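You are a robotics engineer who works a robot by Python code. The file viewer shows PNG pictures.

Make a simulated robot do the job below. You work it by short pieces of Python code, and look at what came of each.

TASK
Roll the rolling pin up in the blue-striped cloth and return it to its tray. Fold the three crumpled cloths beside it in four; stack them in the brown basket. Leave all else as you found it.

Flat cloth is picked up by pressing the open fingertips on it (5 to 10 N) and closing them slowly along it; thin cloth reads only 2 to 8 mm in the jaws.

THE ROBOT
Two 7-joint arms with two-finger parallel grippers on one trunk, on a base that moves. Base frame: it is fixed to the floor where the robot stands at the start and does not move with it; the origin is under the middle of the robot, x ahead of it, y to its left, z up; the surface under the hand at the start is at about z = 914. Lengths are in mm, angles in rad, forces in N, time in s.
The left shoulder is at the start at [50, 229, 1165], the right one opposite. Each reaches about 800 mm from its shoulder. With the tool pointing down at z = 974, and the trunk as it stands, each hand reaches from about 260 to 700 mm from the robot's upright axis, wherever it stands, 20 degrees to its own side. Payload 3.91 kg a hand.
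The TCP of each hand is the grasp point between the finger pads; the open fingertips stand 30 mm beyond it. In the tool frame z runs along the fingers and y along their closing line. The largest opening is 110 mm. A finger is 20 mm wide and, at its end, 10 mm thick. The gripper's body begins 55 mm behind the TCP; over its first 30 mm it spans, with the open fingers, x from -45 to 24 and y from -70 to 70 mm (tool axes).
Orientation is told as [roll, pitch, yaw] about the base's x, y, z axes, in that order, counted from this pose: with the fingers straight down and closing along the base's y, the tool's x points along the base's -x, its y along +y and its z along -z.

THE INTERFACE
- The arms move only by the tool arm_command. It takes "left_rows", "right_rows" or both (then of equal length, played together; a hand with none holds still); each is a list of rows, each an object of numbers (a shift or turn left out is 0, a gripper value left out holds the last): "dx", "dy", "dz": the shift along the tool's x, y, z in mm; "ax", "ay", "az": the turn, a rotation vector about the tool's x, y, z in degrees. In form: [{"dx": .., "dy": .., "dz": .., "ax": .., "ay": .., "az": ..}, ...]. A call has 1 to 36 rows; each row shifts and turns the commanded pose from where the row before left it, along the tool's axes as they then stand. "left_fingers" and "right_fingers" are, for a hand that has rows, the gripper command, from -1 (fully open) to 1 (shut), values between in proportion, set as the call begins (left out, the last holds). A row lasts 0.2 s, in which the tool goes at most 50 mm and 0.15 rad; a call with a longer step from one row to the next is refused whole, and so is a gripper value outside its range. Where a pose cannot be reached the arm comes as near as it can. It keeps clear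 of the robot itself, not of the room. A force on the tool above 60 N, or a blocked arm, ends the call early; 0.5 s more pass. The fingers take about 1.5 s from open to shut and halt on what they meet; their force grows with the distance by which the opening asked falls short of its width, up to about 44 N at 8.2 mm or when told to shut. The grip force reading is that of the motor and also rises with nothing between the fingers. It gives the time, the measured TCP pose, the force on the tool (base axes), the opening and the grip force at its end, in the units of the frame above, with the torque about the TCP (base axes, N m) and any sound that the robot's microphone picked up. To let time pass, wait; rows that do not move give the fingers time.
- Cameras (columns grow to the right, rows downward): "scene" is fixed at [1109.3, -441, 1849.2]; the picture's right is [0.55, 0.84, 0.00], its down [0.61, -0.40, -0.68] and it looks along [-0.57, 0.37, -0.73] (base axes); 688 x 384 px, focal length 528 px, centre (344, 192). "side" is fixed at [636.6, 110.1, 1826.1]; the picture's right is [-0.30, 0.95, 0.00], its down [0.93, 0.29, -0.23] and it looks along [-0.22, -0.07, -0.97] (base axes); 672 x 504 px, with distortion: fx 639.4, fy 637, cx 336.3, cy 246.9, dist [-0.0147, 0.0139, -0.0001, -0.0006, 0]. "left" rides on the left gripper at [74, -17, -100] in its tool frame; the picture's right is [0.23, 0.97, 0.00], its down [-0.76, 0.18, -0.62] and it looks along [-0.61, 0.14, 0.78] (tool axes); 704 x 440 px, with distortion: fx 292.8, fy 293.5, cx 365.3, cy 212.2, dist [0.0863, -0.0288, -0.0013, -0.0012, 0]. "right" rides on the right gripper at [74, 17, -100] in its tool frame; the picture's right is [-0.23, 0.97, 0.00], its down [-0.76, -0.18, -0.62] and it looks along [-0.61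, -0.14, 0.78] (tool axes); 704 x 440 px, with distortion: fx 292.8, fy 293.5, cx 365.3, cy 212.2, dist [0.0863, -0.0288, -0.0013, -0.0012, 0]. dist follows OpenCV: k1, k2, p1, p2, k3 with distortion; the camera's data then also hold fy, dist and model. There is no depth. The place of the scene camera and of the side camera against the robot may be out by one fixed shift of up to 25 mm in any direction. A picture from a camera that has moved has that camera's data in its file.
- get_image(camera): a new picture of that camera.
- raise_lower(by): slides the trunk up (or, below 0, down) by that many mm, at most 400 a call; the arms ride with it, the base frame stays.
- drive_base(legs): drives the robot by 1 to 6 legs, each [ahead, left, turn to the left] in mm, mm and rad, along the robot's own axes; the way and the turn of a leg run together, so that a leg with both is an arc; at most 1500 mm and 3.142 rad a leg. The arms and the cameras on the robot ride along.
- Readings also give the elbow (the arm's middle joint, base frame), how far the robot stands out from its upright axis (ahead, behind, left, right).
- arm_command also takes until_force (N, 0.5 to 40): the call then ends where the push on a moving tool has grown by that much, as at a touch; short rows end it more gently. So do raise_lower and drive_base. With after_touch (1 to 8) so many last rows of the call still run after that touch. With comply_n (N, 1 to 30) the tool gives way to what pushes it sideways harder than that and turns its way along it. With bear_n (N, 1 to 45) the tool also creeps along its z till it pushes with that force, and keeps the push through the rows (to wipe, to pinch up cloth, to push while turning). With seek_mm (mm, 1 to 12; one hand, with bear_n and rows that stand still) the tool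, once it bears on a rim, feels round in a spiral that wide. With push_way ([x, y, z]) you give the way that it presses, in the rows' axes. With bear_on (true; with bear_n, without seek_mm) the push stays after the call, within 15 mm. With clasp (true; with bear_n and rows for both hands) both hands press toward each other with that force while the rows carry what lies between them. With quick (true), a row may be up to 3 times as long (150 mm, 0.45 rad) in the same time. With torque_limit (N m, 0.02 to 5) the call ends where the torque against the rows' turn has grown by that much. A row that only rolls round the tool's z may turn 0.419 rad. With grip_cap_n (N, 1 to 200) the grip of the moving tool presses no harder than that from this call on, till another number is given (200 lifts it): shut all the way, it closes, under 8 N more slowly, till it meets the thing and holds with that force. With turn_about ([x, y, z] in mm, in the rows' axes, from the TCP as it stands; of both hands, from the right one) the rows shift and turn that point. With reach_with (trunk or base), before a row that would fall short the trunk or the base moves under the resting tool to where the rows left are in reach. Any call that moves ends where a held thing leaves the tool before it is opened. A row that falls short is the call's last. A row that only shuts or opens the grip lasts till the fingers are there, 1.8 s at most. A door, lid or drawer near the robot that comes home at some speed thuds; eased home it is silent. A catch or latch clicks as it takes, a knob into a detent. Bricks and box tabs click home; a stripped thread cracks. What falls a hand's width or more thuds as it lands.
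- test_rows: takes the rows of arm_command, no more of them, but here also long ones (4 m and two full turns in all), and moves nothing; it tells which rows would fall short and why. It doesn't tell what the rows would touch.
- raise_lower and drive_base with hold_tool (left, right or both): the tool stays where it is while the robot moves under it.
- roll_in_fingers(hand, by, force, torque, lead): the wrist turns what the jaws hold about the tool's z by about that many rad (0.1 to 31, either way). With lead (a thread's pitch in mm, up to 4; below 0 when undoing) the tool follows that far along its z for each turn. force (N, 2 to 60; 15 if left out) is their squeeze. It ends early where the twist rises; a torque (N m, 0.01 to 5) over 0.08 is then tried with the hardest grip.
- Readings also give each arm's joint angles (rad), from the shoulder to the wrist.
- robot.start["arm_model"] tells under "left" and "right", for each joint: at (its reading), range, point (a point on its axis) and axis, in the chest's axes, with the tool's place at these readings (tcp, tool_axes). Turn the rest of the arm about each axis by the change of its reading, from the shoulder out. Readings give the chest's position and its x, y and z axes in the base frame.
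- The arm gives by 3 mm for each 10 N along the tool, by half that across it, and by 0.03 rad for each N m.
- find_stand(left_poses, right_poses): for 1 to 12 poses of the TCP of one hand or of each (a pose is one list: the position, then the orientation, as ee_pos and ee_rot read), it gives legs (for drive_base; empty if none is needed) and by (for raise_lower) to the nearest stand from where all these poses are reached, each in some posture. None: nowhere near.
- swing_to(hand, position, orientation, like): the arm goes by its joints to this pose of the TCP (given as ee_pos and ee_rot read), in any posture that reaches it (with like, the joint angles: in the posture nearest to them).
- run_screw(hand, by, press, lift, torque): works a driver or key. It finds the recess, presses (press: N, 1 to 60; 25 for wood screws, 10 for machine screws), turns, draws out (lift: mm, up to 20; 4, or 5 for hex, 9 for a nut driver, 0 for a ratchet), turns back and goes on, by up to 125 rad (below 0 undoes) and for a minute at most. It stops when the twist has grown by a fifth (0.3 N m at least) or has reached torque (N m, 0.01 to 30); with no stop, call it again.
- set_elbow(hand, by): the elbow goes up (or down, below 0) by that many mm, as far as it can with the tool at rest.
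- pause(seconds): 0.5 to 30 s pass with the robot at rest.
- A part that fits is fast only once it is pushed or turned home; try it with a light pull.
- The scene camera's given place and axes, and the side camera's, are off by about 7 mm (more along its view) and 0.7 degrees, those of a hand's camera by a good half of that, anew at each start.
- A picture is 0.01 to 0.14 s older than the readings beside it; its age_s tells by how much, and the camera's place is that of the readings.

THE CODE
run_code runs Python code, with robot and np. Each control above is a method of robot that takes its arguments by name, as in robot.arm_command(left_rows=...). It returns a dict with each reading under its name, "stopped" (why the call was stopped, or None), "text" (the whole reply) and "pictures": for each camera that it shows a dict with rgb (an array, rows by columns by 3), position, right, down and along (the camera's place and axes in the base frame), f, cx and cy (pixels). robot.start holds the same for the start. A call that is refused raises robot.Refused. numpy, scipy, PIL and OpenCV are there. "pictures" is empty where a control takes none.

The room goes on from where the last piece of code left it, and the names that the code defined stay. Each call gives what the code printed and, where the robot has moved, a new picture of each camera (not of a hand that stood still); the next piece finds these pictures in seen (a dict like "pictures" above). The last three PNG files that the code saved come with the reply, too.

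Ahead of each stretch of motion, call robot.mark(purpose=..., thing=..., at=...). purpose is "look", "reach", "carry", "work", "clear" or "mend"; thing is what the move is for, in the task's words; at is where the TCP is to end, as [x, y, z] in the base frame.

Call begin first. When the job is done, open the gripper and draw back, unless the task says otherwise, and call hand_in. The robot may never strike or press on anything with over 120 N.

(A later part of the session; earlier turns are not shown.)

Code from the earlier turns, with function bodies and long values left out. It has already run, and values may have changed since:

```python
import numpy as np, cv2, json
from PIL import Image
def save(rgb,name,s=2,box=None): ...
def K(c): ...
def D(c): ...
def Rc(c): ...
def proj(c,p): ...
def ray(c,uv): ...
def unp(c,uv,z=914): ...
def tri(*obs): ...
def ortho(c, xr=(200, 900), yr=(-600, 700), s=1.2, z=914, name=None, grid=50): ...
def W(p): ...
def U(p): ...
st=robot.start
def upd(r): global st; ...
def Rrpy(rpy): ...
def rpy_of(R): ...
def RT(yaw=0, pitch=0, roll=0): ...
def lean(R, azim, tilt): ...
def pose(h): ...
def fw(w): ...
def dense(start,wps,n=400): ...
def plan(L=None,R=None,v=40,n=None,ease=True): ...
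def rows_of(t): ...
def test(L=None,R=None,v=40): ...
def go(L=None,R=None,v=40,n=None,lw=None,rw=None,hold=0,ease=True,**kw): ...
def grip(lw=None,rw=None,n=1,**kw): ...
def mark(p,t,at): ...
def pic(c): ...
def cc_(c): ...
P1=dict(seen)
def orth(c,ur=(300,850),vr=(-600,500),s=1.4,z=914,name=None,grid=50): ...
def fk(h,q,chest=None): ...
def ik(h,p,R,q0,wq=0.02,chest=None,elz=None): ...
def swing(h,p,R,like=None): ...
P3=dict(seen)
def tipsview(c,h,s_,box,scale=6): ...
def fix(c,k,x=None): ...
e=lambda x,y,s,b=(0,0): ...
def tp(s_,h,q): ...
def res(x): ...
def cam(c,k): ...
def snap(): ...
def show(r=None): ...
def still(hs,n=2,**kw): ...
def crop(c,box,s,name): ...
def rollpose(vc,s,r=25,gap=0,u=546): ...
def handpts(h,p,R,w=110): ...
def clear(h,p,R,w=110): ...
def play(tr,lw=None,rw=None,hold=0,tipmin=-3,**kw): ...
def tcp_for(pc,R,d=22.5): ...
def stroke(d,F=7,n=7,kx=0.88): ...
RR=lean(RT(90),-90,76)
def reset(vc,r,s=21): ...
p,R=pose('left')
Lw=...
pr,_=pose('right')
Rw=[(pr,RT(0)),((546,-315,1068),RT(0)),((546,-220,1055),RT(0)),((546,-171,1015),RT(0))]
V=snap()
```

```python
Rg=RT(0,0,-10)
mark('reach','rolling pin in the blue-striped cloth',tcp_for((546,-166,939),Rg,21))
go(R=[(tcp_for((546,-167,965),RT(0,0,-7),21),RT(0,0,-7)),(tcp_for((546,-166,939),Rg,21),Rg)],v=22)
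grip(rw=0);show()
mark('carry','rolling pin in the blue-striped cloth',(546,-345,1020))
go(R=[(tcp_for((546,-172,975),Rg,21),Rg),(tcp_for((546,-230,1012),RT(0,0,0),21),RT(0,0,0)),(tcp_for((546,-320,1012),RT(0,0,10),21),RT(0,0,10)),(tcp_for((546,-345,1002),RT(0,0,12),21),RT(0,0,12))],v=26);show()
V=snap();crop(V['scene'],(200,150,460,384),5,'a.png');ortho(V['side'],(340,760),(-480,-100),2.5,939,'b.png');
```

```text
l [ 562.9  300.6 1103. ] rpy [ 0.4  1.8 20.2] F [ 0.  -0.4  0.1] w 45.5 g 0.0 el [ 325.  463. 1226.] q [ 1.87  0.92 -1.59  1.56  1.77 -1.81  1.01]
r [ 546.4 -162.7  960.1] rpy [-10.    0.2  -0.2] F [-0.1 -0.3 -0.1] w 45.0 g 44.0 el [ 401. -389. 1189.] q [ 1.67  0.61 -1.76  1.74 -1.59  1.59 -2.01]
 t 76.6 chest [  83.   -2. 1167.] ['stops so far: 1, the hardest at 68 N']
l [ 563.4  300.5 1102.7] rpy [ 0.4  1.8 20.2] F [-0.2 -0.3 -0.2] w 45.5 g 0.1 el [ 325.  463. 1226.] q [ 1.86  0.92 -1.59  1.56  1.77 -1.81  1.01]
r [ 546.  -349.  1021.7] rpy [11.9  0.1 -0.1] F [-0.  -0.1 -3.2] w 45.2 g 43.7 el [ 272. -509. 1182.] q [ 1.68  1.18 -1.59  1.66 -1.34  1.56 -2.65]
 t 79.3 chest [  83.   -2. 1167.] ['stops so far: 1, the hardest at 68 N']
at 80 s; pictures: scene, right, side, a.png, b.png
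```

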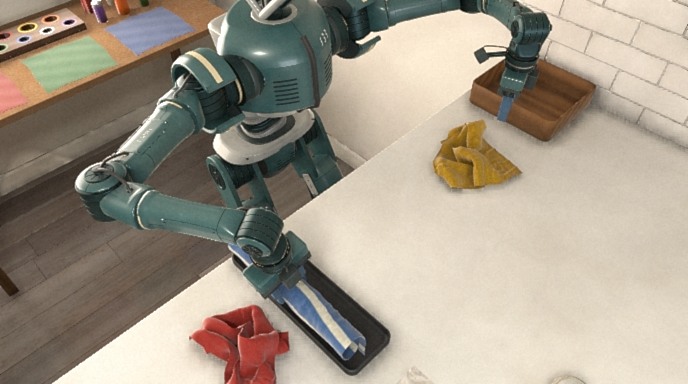

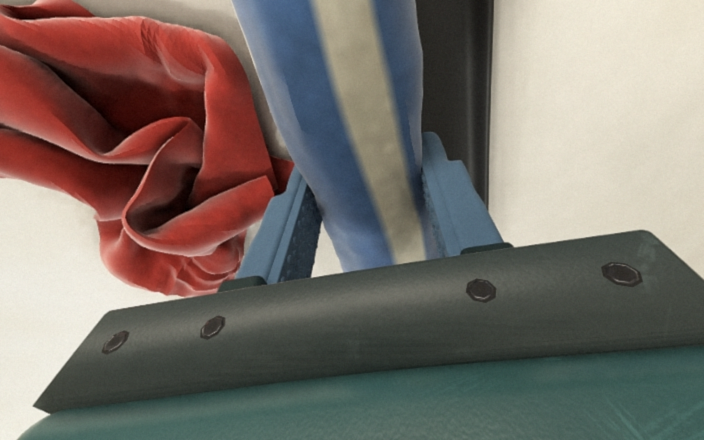

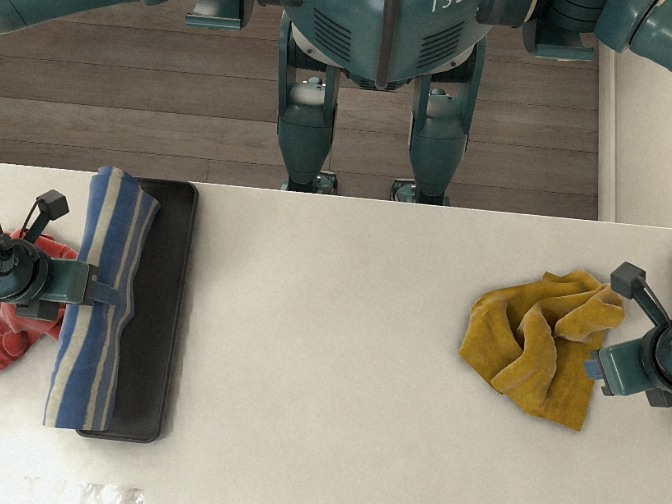

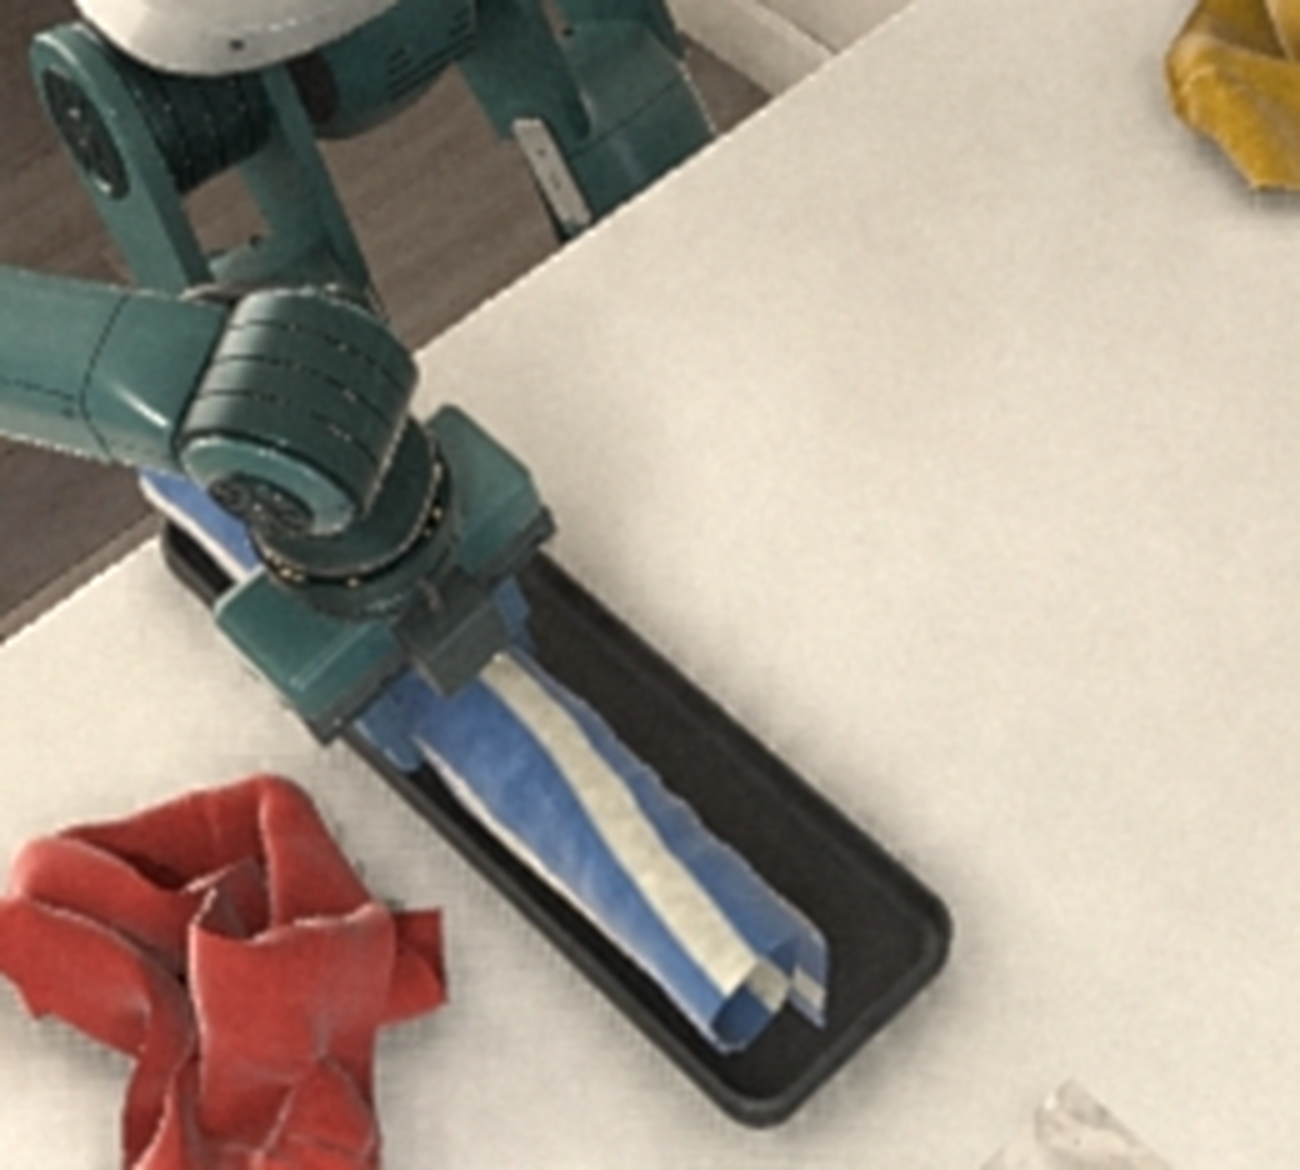

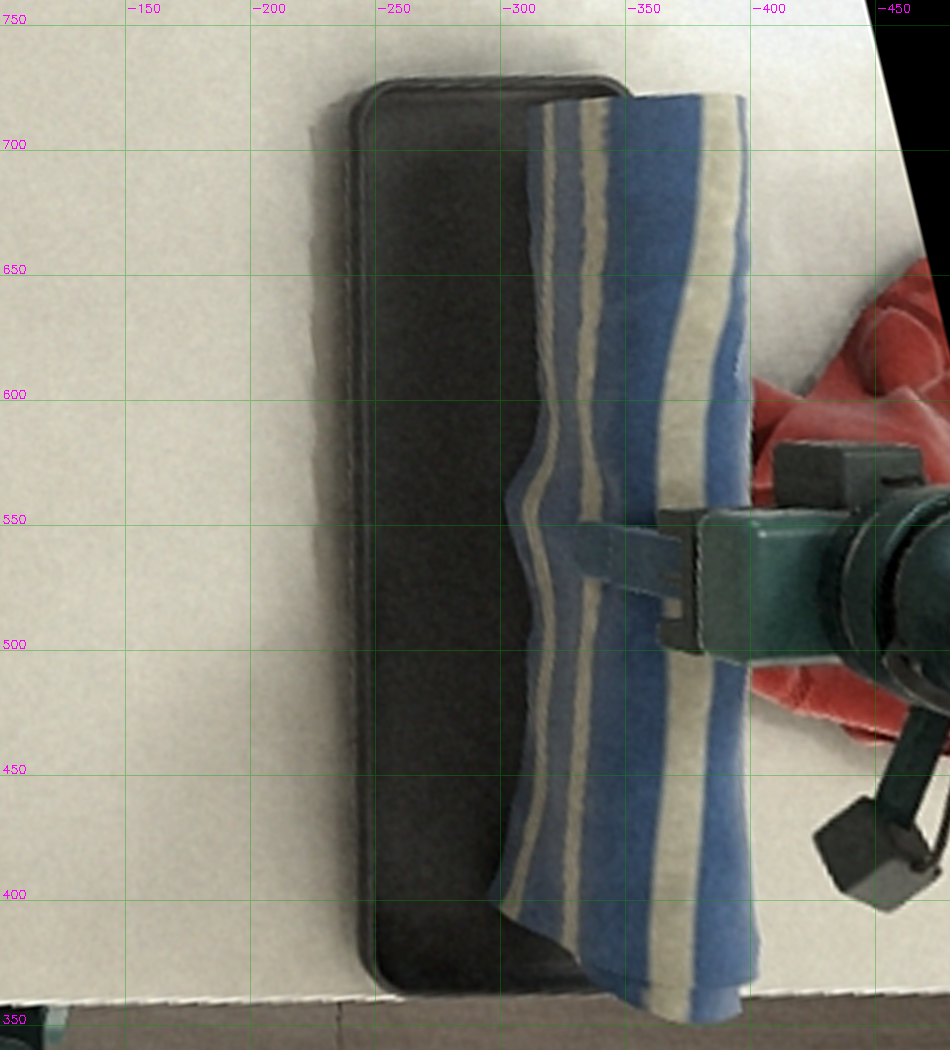

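```python
uv=proj(V['side'],(718,-312,939))[0];print(tri((V['side'],uv),(V['scene'],(364.5,354.5))))
Rg=RT(0,0,12)
pts=[(-347,990),(-338,982),(-318,974),(-301,962),(-293,951)]
mark('carry','rolling pin in the blue-striped cloth',tcp_for((546,-294,943),Rg,21))
go(R=[(tcp_for((546,v,z),Rg,21),Rg) for v,z in pts],v=12);show()
go(R=[(tcp_for((546,-294,936),Rg,21),Rg)],n=4,ease=False,until_force=4);show()
V=snap();crop(V['scene'],(200,150,460,384),5,'a.png');ortho(V['side'],(340,760),(-480,-100),2.5,939,'b.png');
```

```text
(array([ 718.6, -312.9,  935.6]), [0.4, 0.4])
l [ 563.3  300.6 1102.8] rpy [ 0.4  1.8 20.2] F [-0.1 -0.4 -0.1] w 45.5 g 0.1 el [ 325.  463. 1226.] q [ 1.86  0.92 -1.59  1.56  1.77 -1.81  1.01]
r [ 546.  -297.3  972.5] rpy [12.2 -0.3  0. ] F [-0.1  0.1 -1.9] w 45.2 g 44.6 el [ 292. -499. 1172.] q [ 1.61  1.11 -1.66  1.74 -1.39  1.4  -2.53]
 t 82.5 chest [  83.   -2. 1167.] ['stops so far: 1, the hardest at 68 N']
l [ 563.1  300.7 1102.7] rpy [ 0.4  1.8 20.2] F [-0.2 -0.2  0.1] w 45.5 g 0.2 el [ 325.  463. 1226.] q [ 1.86  0.92 -1.59  1.56  1.77 -1.81  1.01]
r [ 545.9 -297.6  965.4] rpy [12.  -0.1  0. ] F [-0.2 -0.3 -1. ] w 45.2 g 44.2 el [ 292. -498. 1170.] q [ 1.6   1.11 -1.66  1.74 -1.4   1.39 -2.53]
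 t 83.9 chest [  83.   -2. 1167.] ['stops so far: 1, the hardest at 68 N', "stopped in row 4 (right hand): the force on the tool changed by as much as was asked; the commanded pose now lies on the row's line, as far along as the tool got"]
at 84 s; pictures: scene, right, side, a.png, b.png
```

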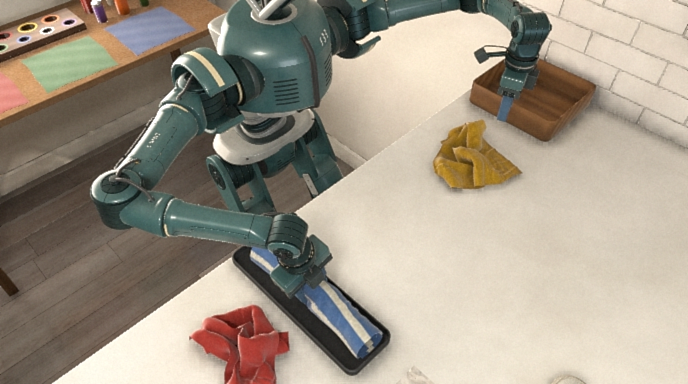

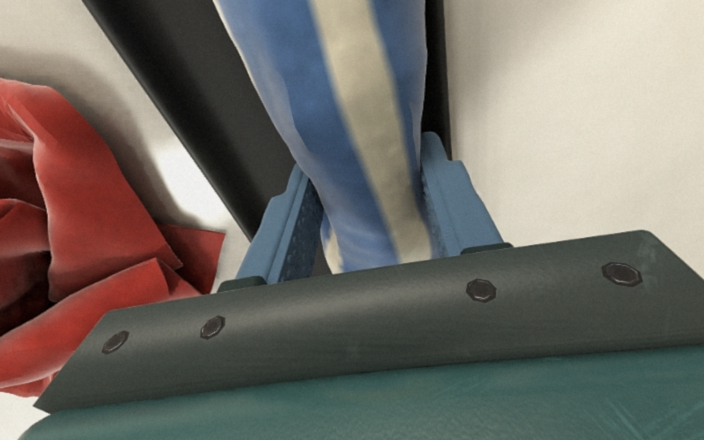

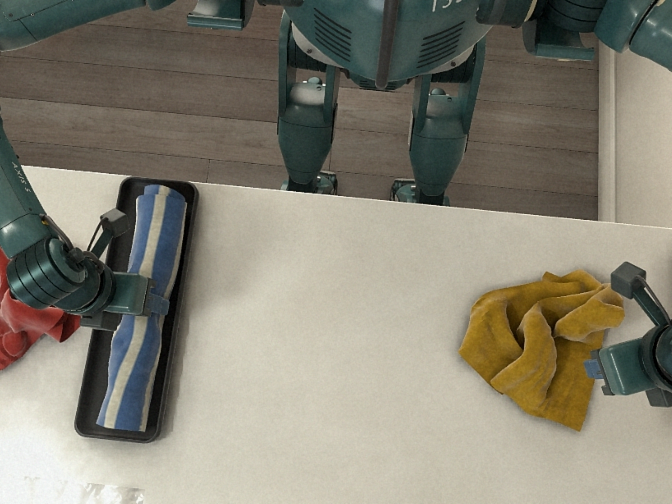

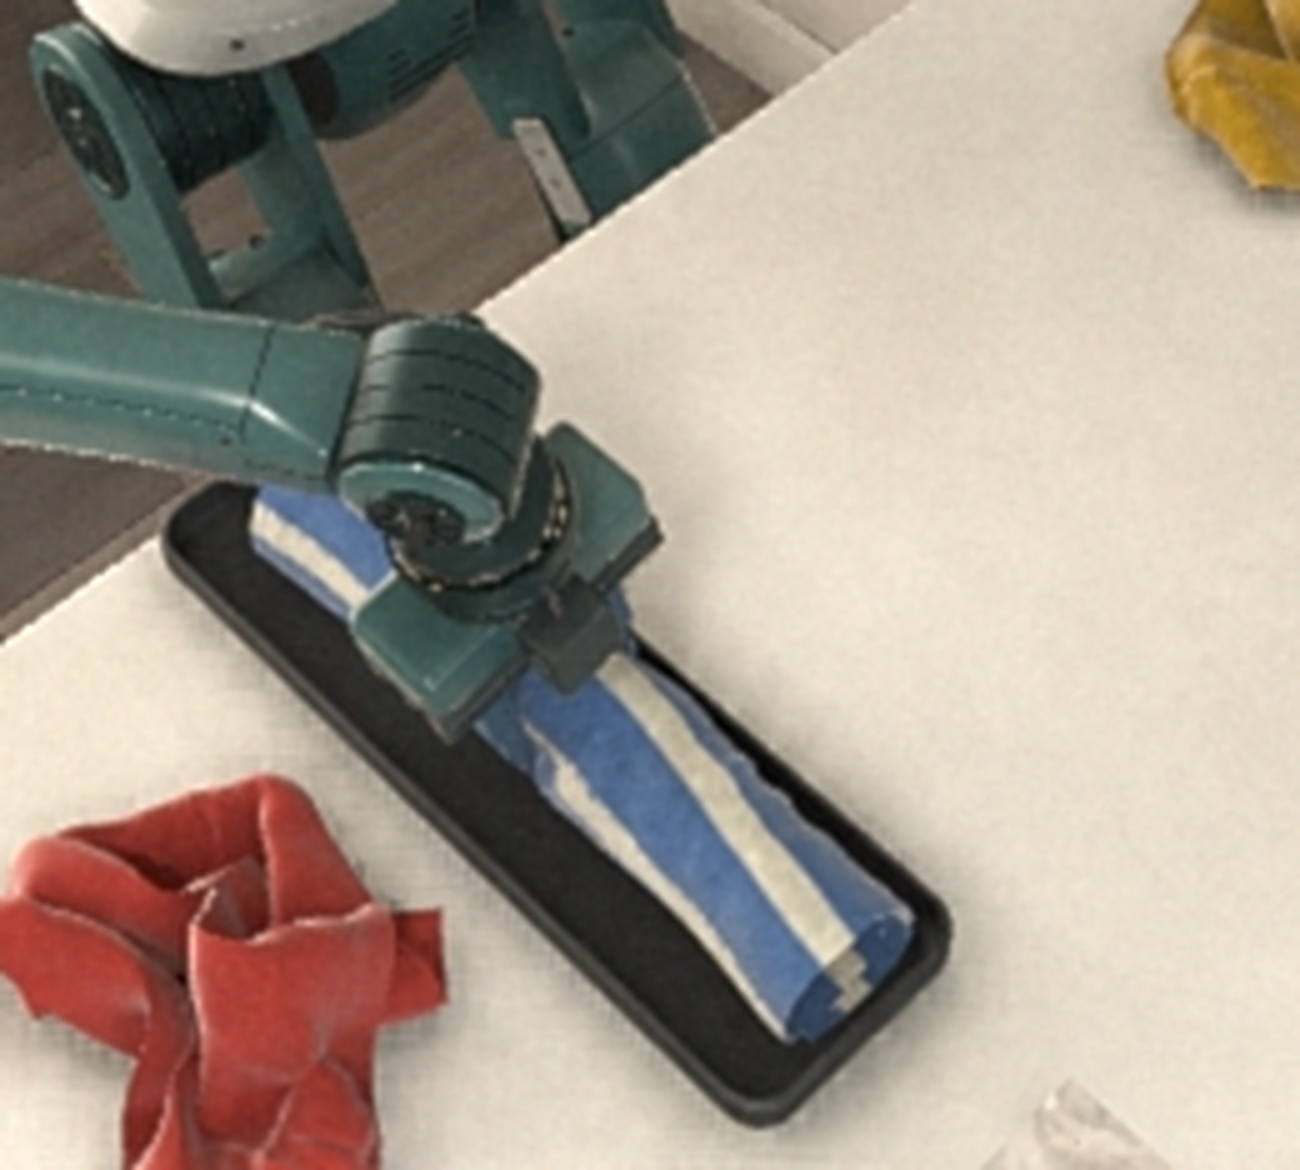

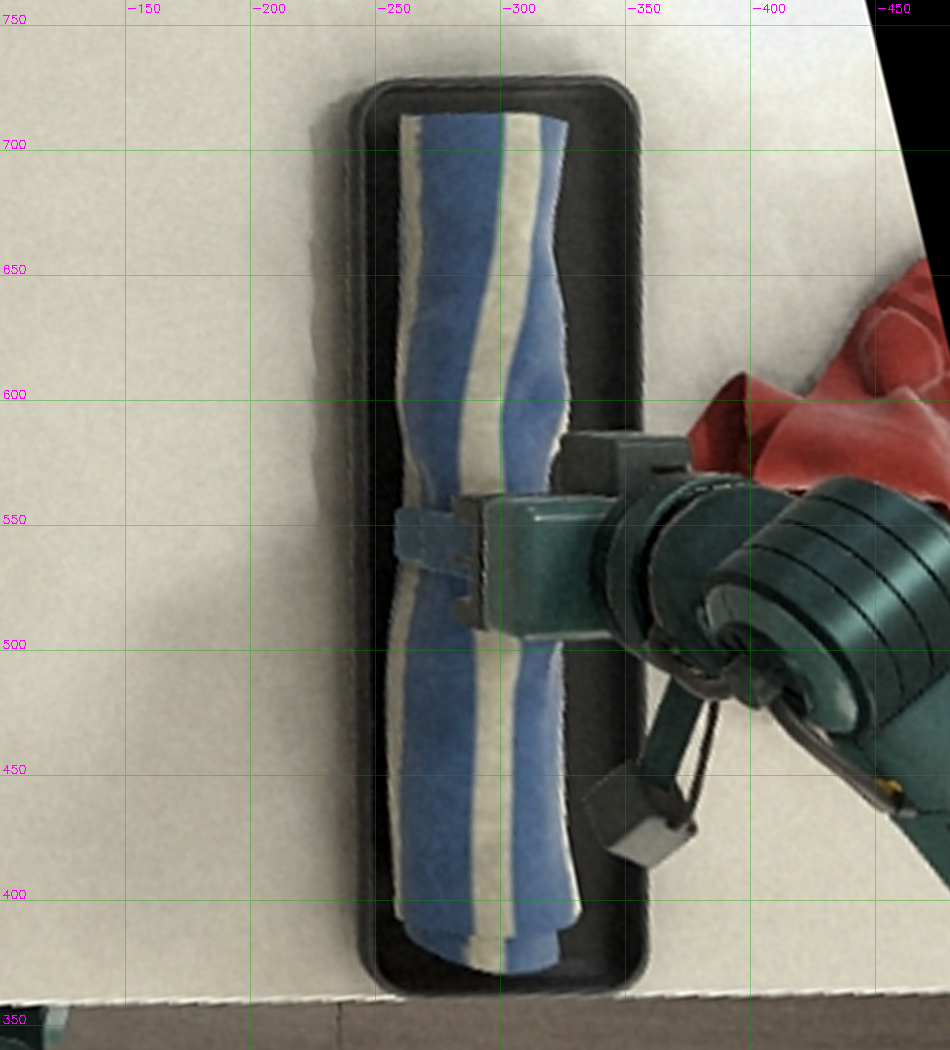

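```python
mark('clear','rolling pin in the blue-striped cloth',(500,-160,1090))
grip(rw=62)
p,R=pose('right')
go(R=[(p-R[:,2]*45,R),((535,-260,1065),RT(0,0,6)),((490,-130,1090),RT(0))],v=38);show()
V=snap();crop(V['side'],(440,250,650,450),6,'a.png');crop(V['scene'],(410,100,550,210),9,'b.png');crop(V['scene'],(170,200,420,384),5,'c.png')
```

```text
l [ 563.3  300.5 1102.7] rpy [ 0.5  1.8 20.2] F [-0.1 -0.1  0.1] w 45.5 g 0.0 el [ 325.  463. 1226.] q [ 1.86  0.92 -1.59  1.56  1.77 -1.81  1.01]
r [ 490.1 -129.7 1089.4] rpy [-0.3  0.1 -0. ] F [ 0.1 -0.1 -0.1] w 62.1 g 0.1 el [ 379. -406. 1245.] q [ 1.88  0.67 -1.58  1.91 -1.28  1.67 -1.89]
 t 86.8 chest [  83.   -2. 1168.] ['stops so far: 1, the hardest at 68 N']
at 87 s; pictures: scene, right, side, a.png, b.png, c.png
```

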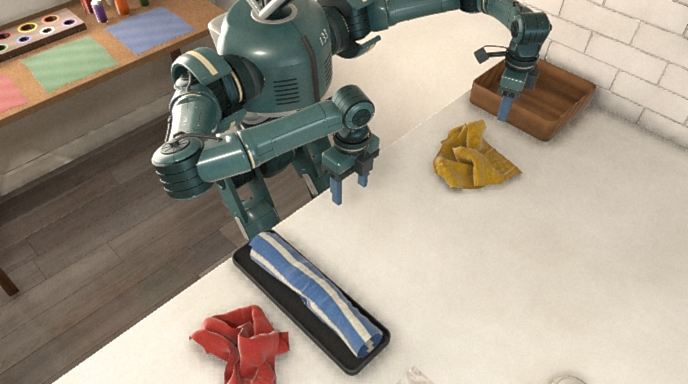

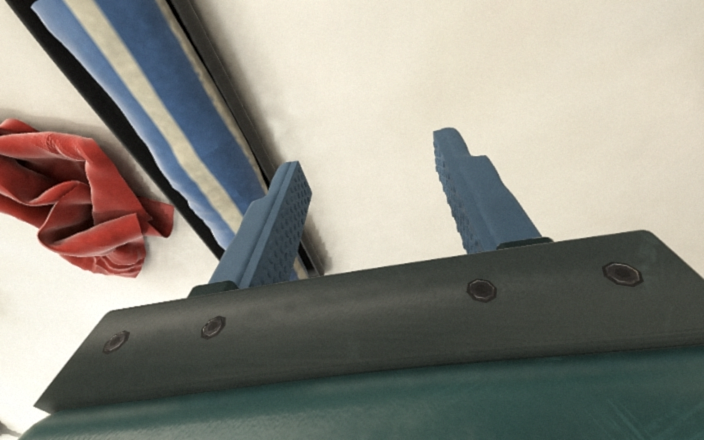

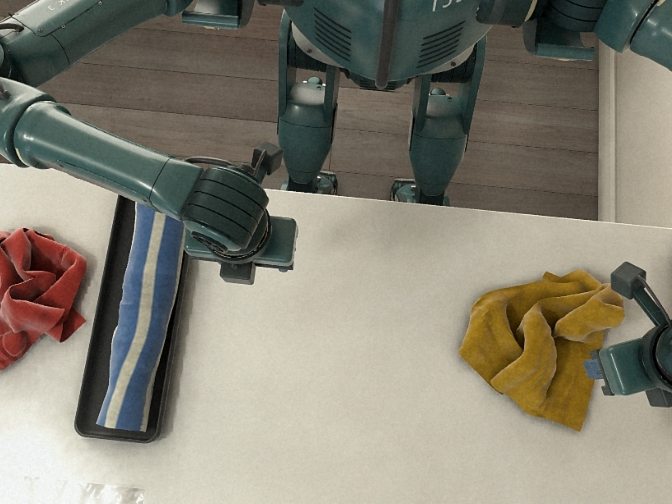

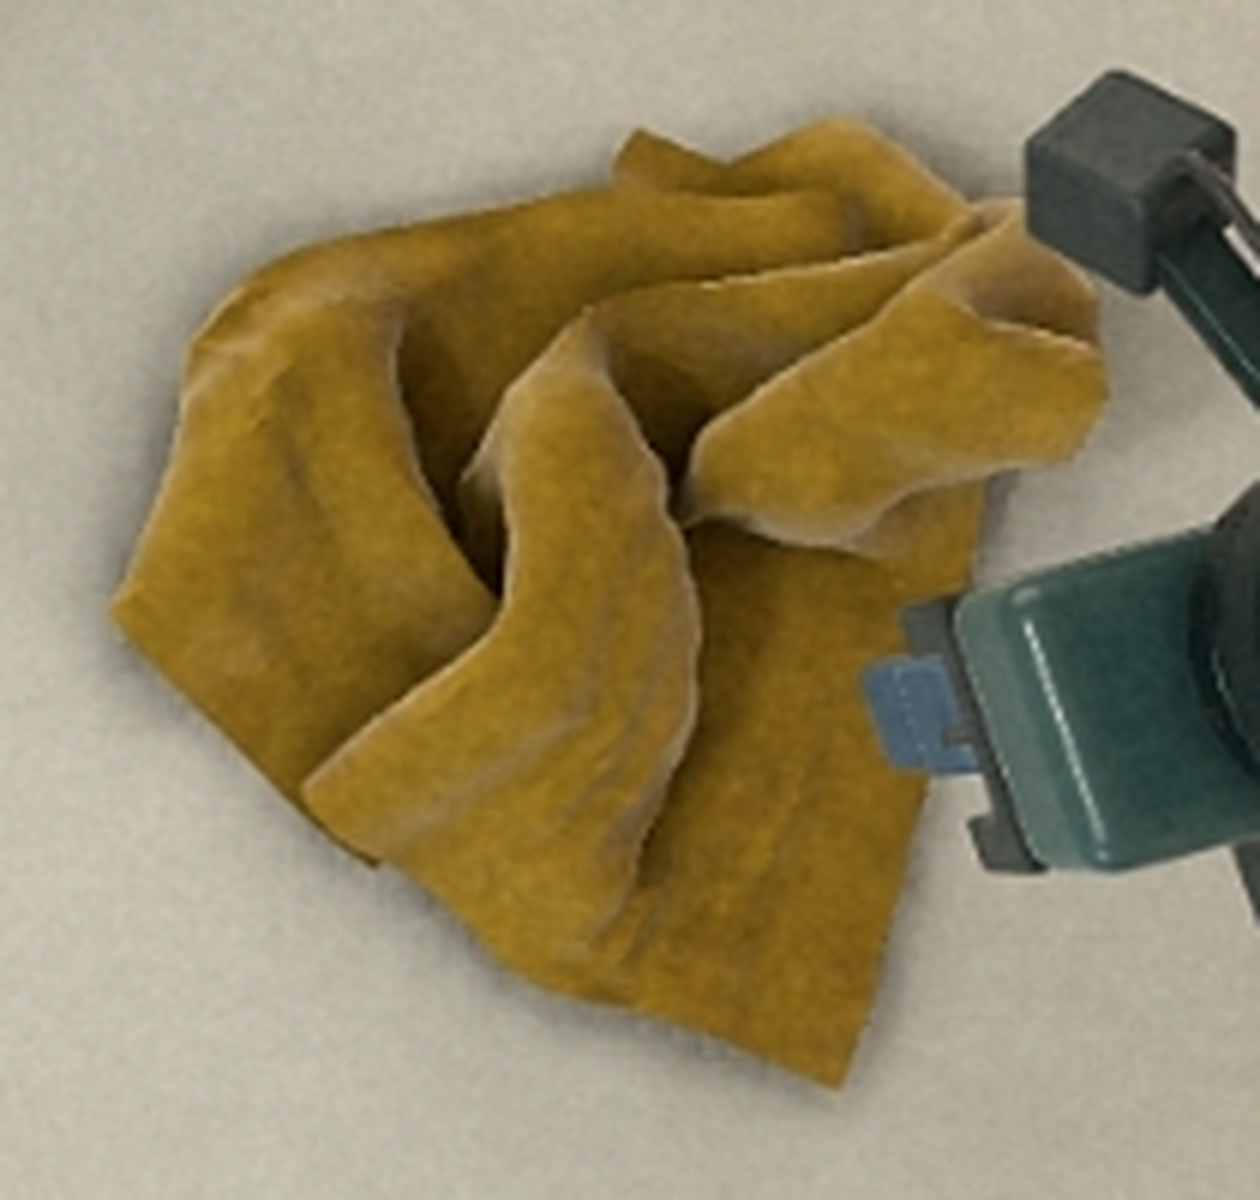

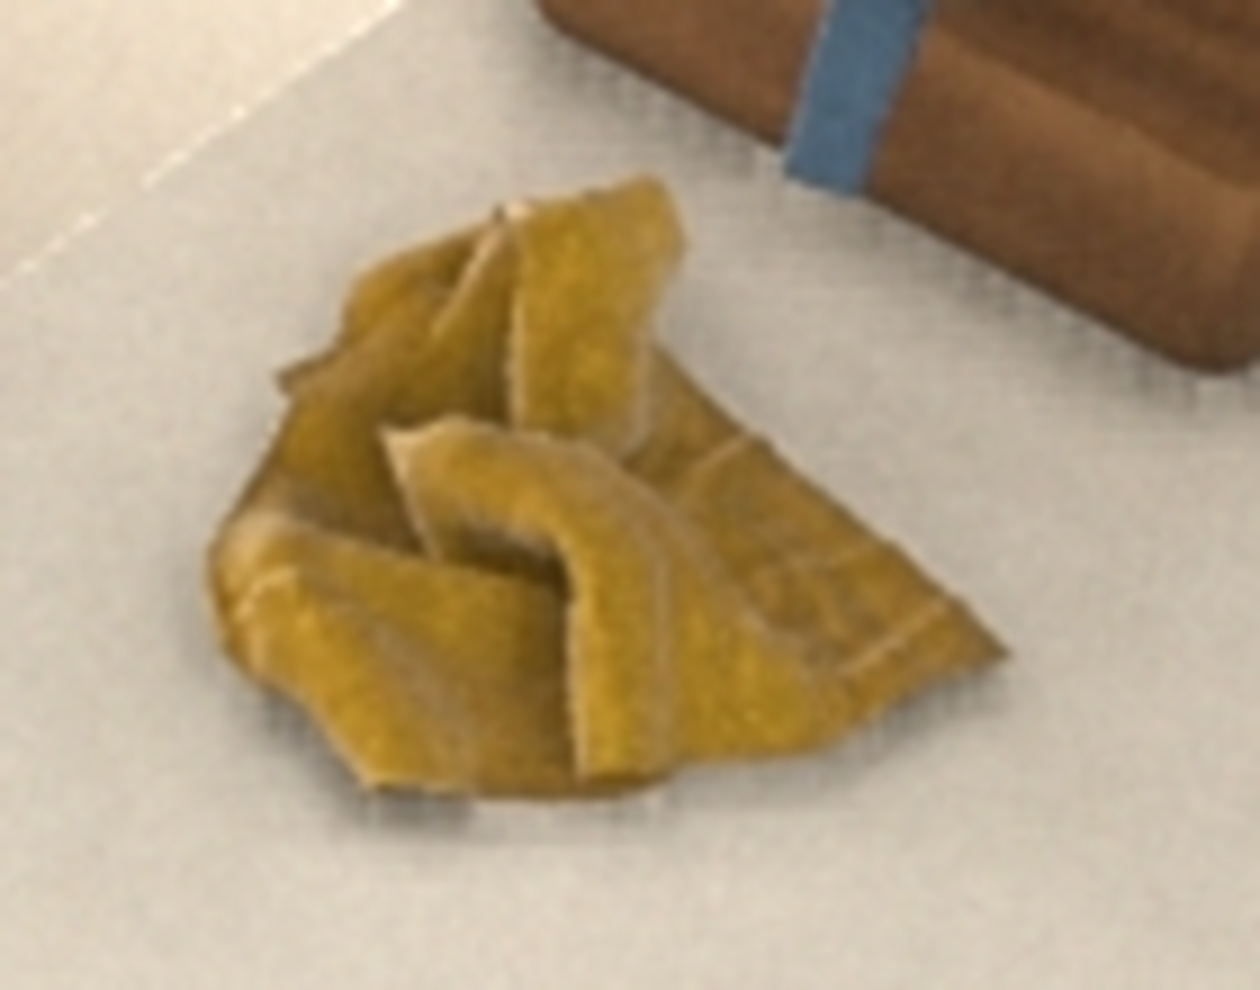

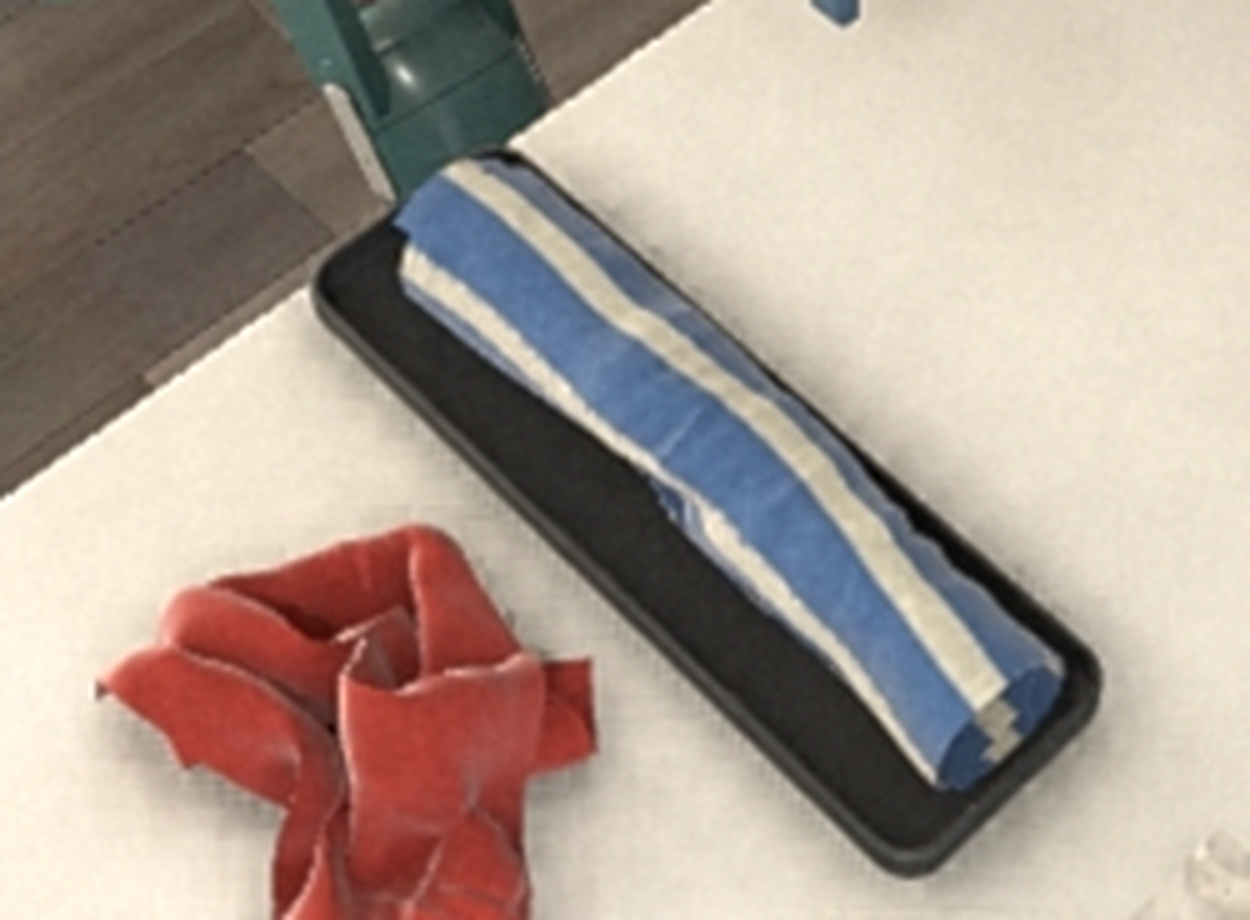

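```python
def tile(items,name,h=None):
    ims=[Image.fromarray(c['rgb']).crop(b).resize((int((b[2]-b[0])*s),int((b[3]-b[1])*s)),Image.LANCZOS) for c,b,s in items]
    Wd=sum(i.width for i in ims);H=max(i.height for i in ims);o=Image.new('RGB',(Wd,H));x=0
    for i in ims:o.paste(i,(x,0));x+=i.width
    o.save(name)
tile([(P1['left'],(50,0,420,200),4)],'a.png')
tile([(P1['right'],(520,0,704,110),4.5),(P3['right'],(500,90,704,260),4)],'b.png')
print('A',tri((V['side'],e(840,1088,6,(440,250))),(V['scene'],e(1012,655,9,(410,100)))))
print('B',tri((V['side'],e(110,608,6,(440,250))),(V['scene'],e(368,786,9,(410,100))),(cam(P1['right'],'right'),(546,37))))
print('C',tri((V['side'],e(640,130,6,(440,250))),(V['scene'],e(277,375,9,(410,100)))))
print('pleat',tri((V['side'],e(305,795,6,(440,250))),(V['scene'],e(580,772,9,(410,100)))))
ortho(V['side'],(380,700),(100,440),3.5,916,'c.png');
```

```text
A (array([647.2, 321.9, 916.8]), [0.2, 0.2])
B (array([559.9, 147.3, 927.6]), [0.8, 2.9, 3.2])
C (array([429.3, 269.2, 912.7]), [0.6, 0.6])
pleat (array([594.7, 195.1, 921.7]), [1.6, 1.6])
at 87 s; pictures: a.png, b.png, c.png
```

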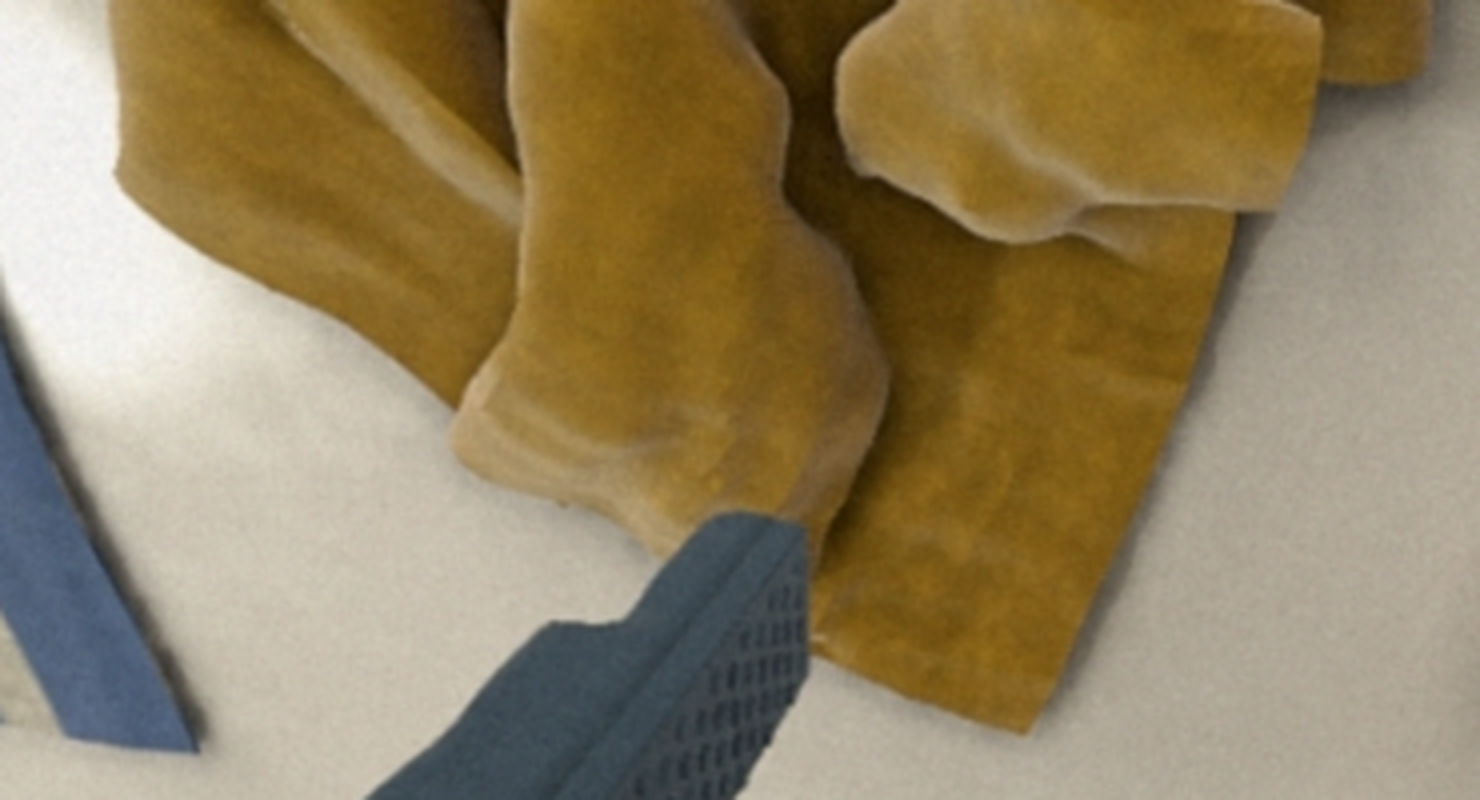

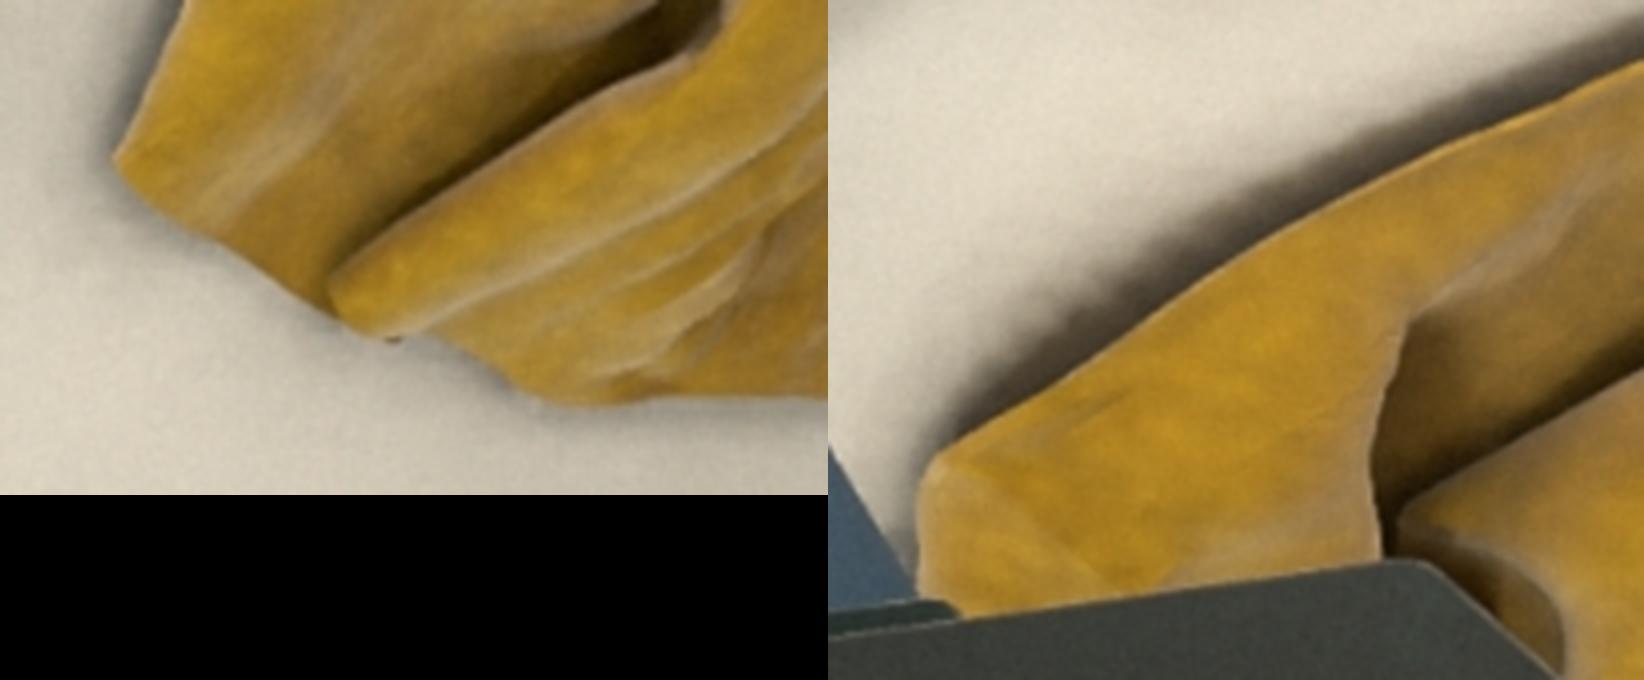

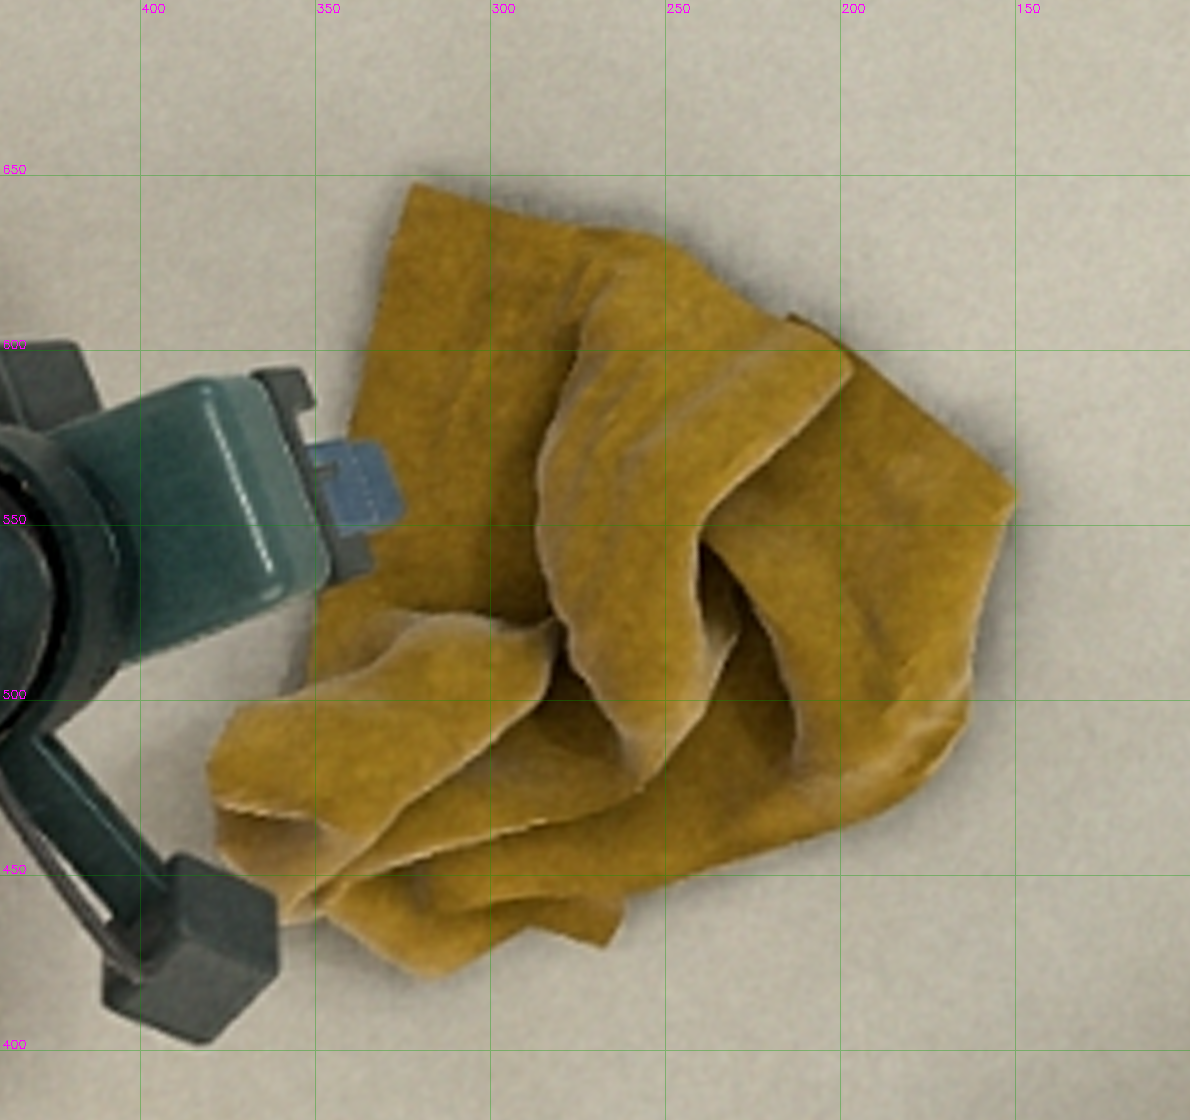

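```python
ZT={'left':945.8,'right':944.4}
def az(a): a=np.radians(a);return np.array([np.cos(a),np.sin(a),0])
def press(hs,F=7):
    for i in range(4):
        still(hs,2,bear_n=F)
        if all(U(st[h+'_force'])[2]>F-2.5 for h in hs): break
def pinch(hs,F=7,dy=None,n=3):
    press(hs,F);show()
    kw={}
    for h in hs:
        d=(dy or {}).get(h,0);kw[h+'_rows']=[{'dy':d/n}]*n+[{'dy':0}];kw[h+'_fingers']=1
    upd(robot.arm_command(**kw,bear_n=F,grip_cap_n=20));show()
pA=np.array([647.2,322,0])+24*az(-148);pA[2]=949.5
mark('reach','yellow cloth',pA)
go(L=[(pA+[-8,0,60],RT(-45)),(pA+[0,0,22],RT(-58)),(pA,RT(-58))],lw=32,v=44);show()
V=snap();crop(V['left'],(200,40,540,290),4,'a.png')
```

```text
l [627.  309.3 949.5] rpy [  0.    0.  -58.1] F [-0.2  0.   0.1] w 33.5 g 0.1 el [ 357.  441. 1161.] q [ 1.56  0.81 -1.63  1.34  1.58 -1.5  -0.49]
r [ 490.3 -129.8 1089.4] rpy [-0.3  0.1 -0. ] F [-0.  -0.1 -0.1] w 62.1 g 0.0 el [ 379. -406. 1244.] q [ 1.88  0.67 -1.57  1.9  -1.28  1.68 -1.89]
 t 89.7 chest [  83.   -2. 1166.] ['stops so far: 1, the hardest at 68 N']
at 90 s; pictures: scene, left, side, a.png
```

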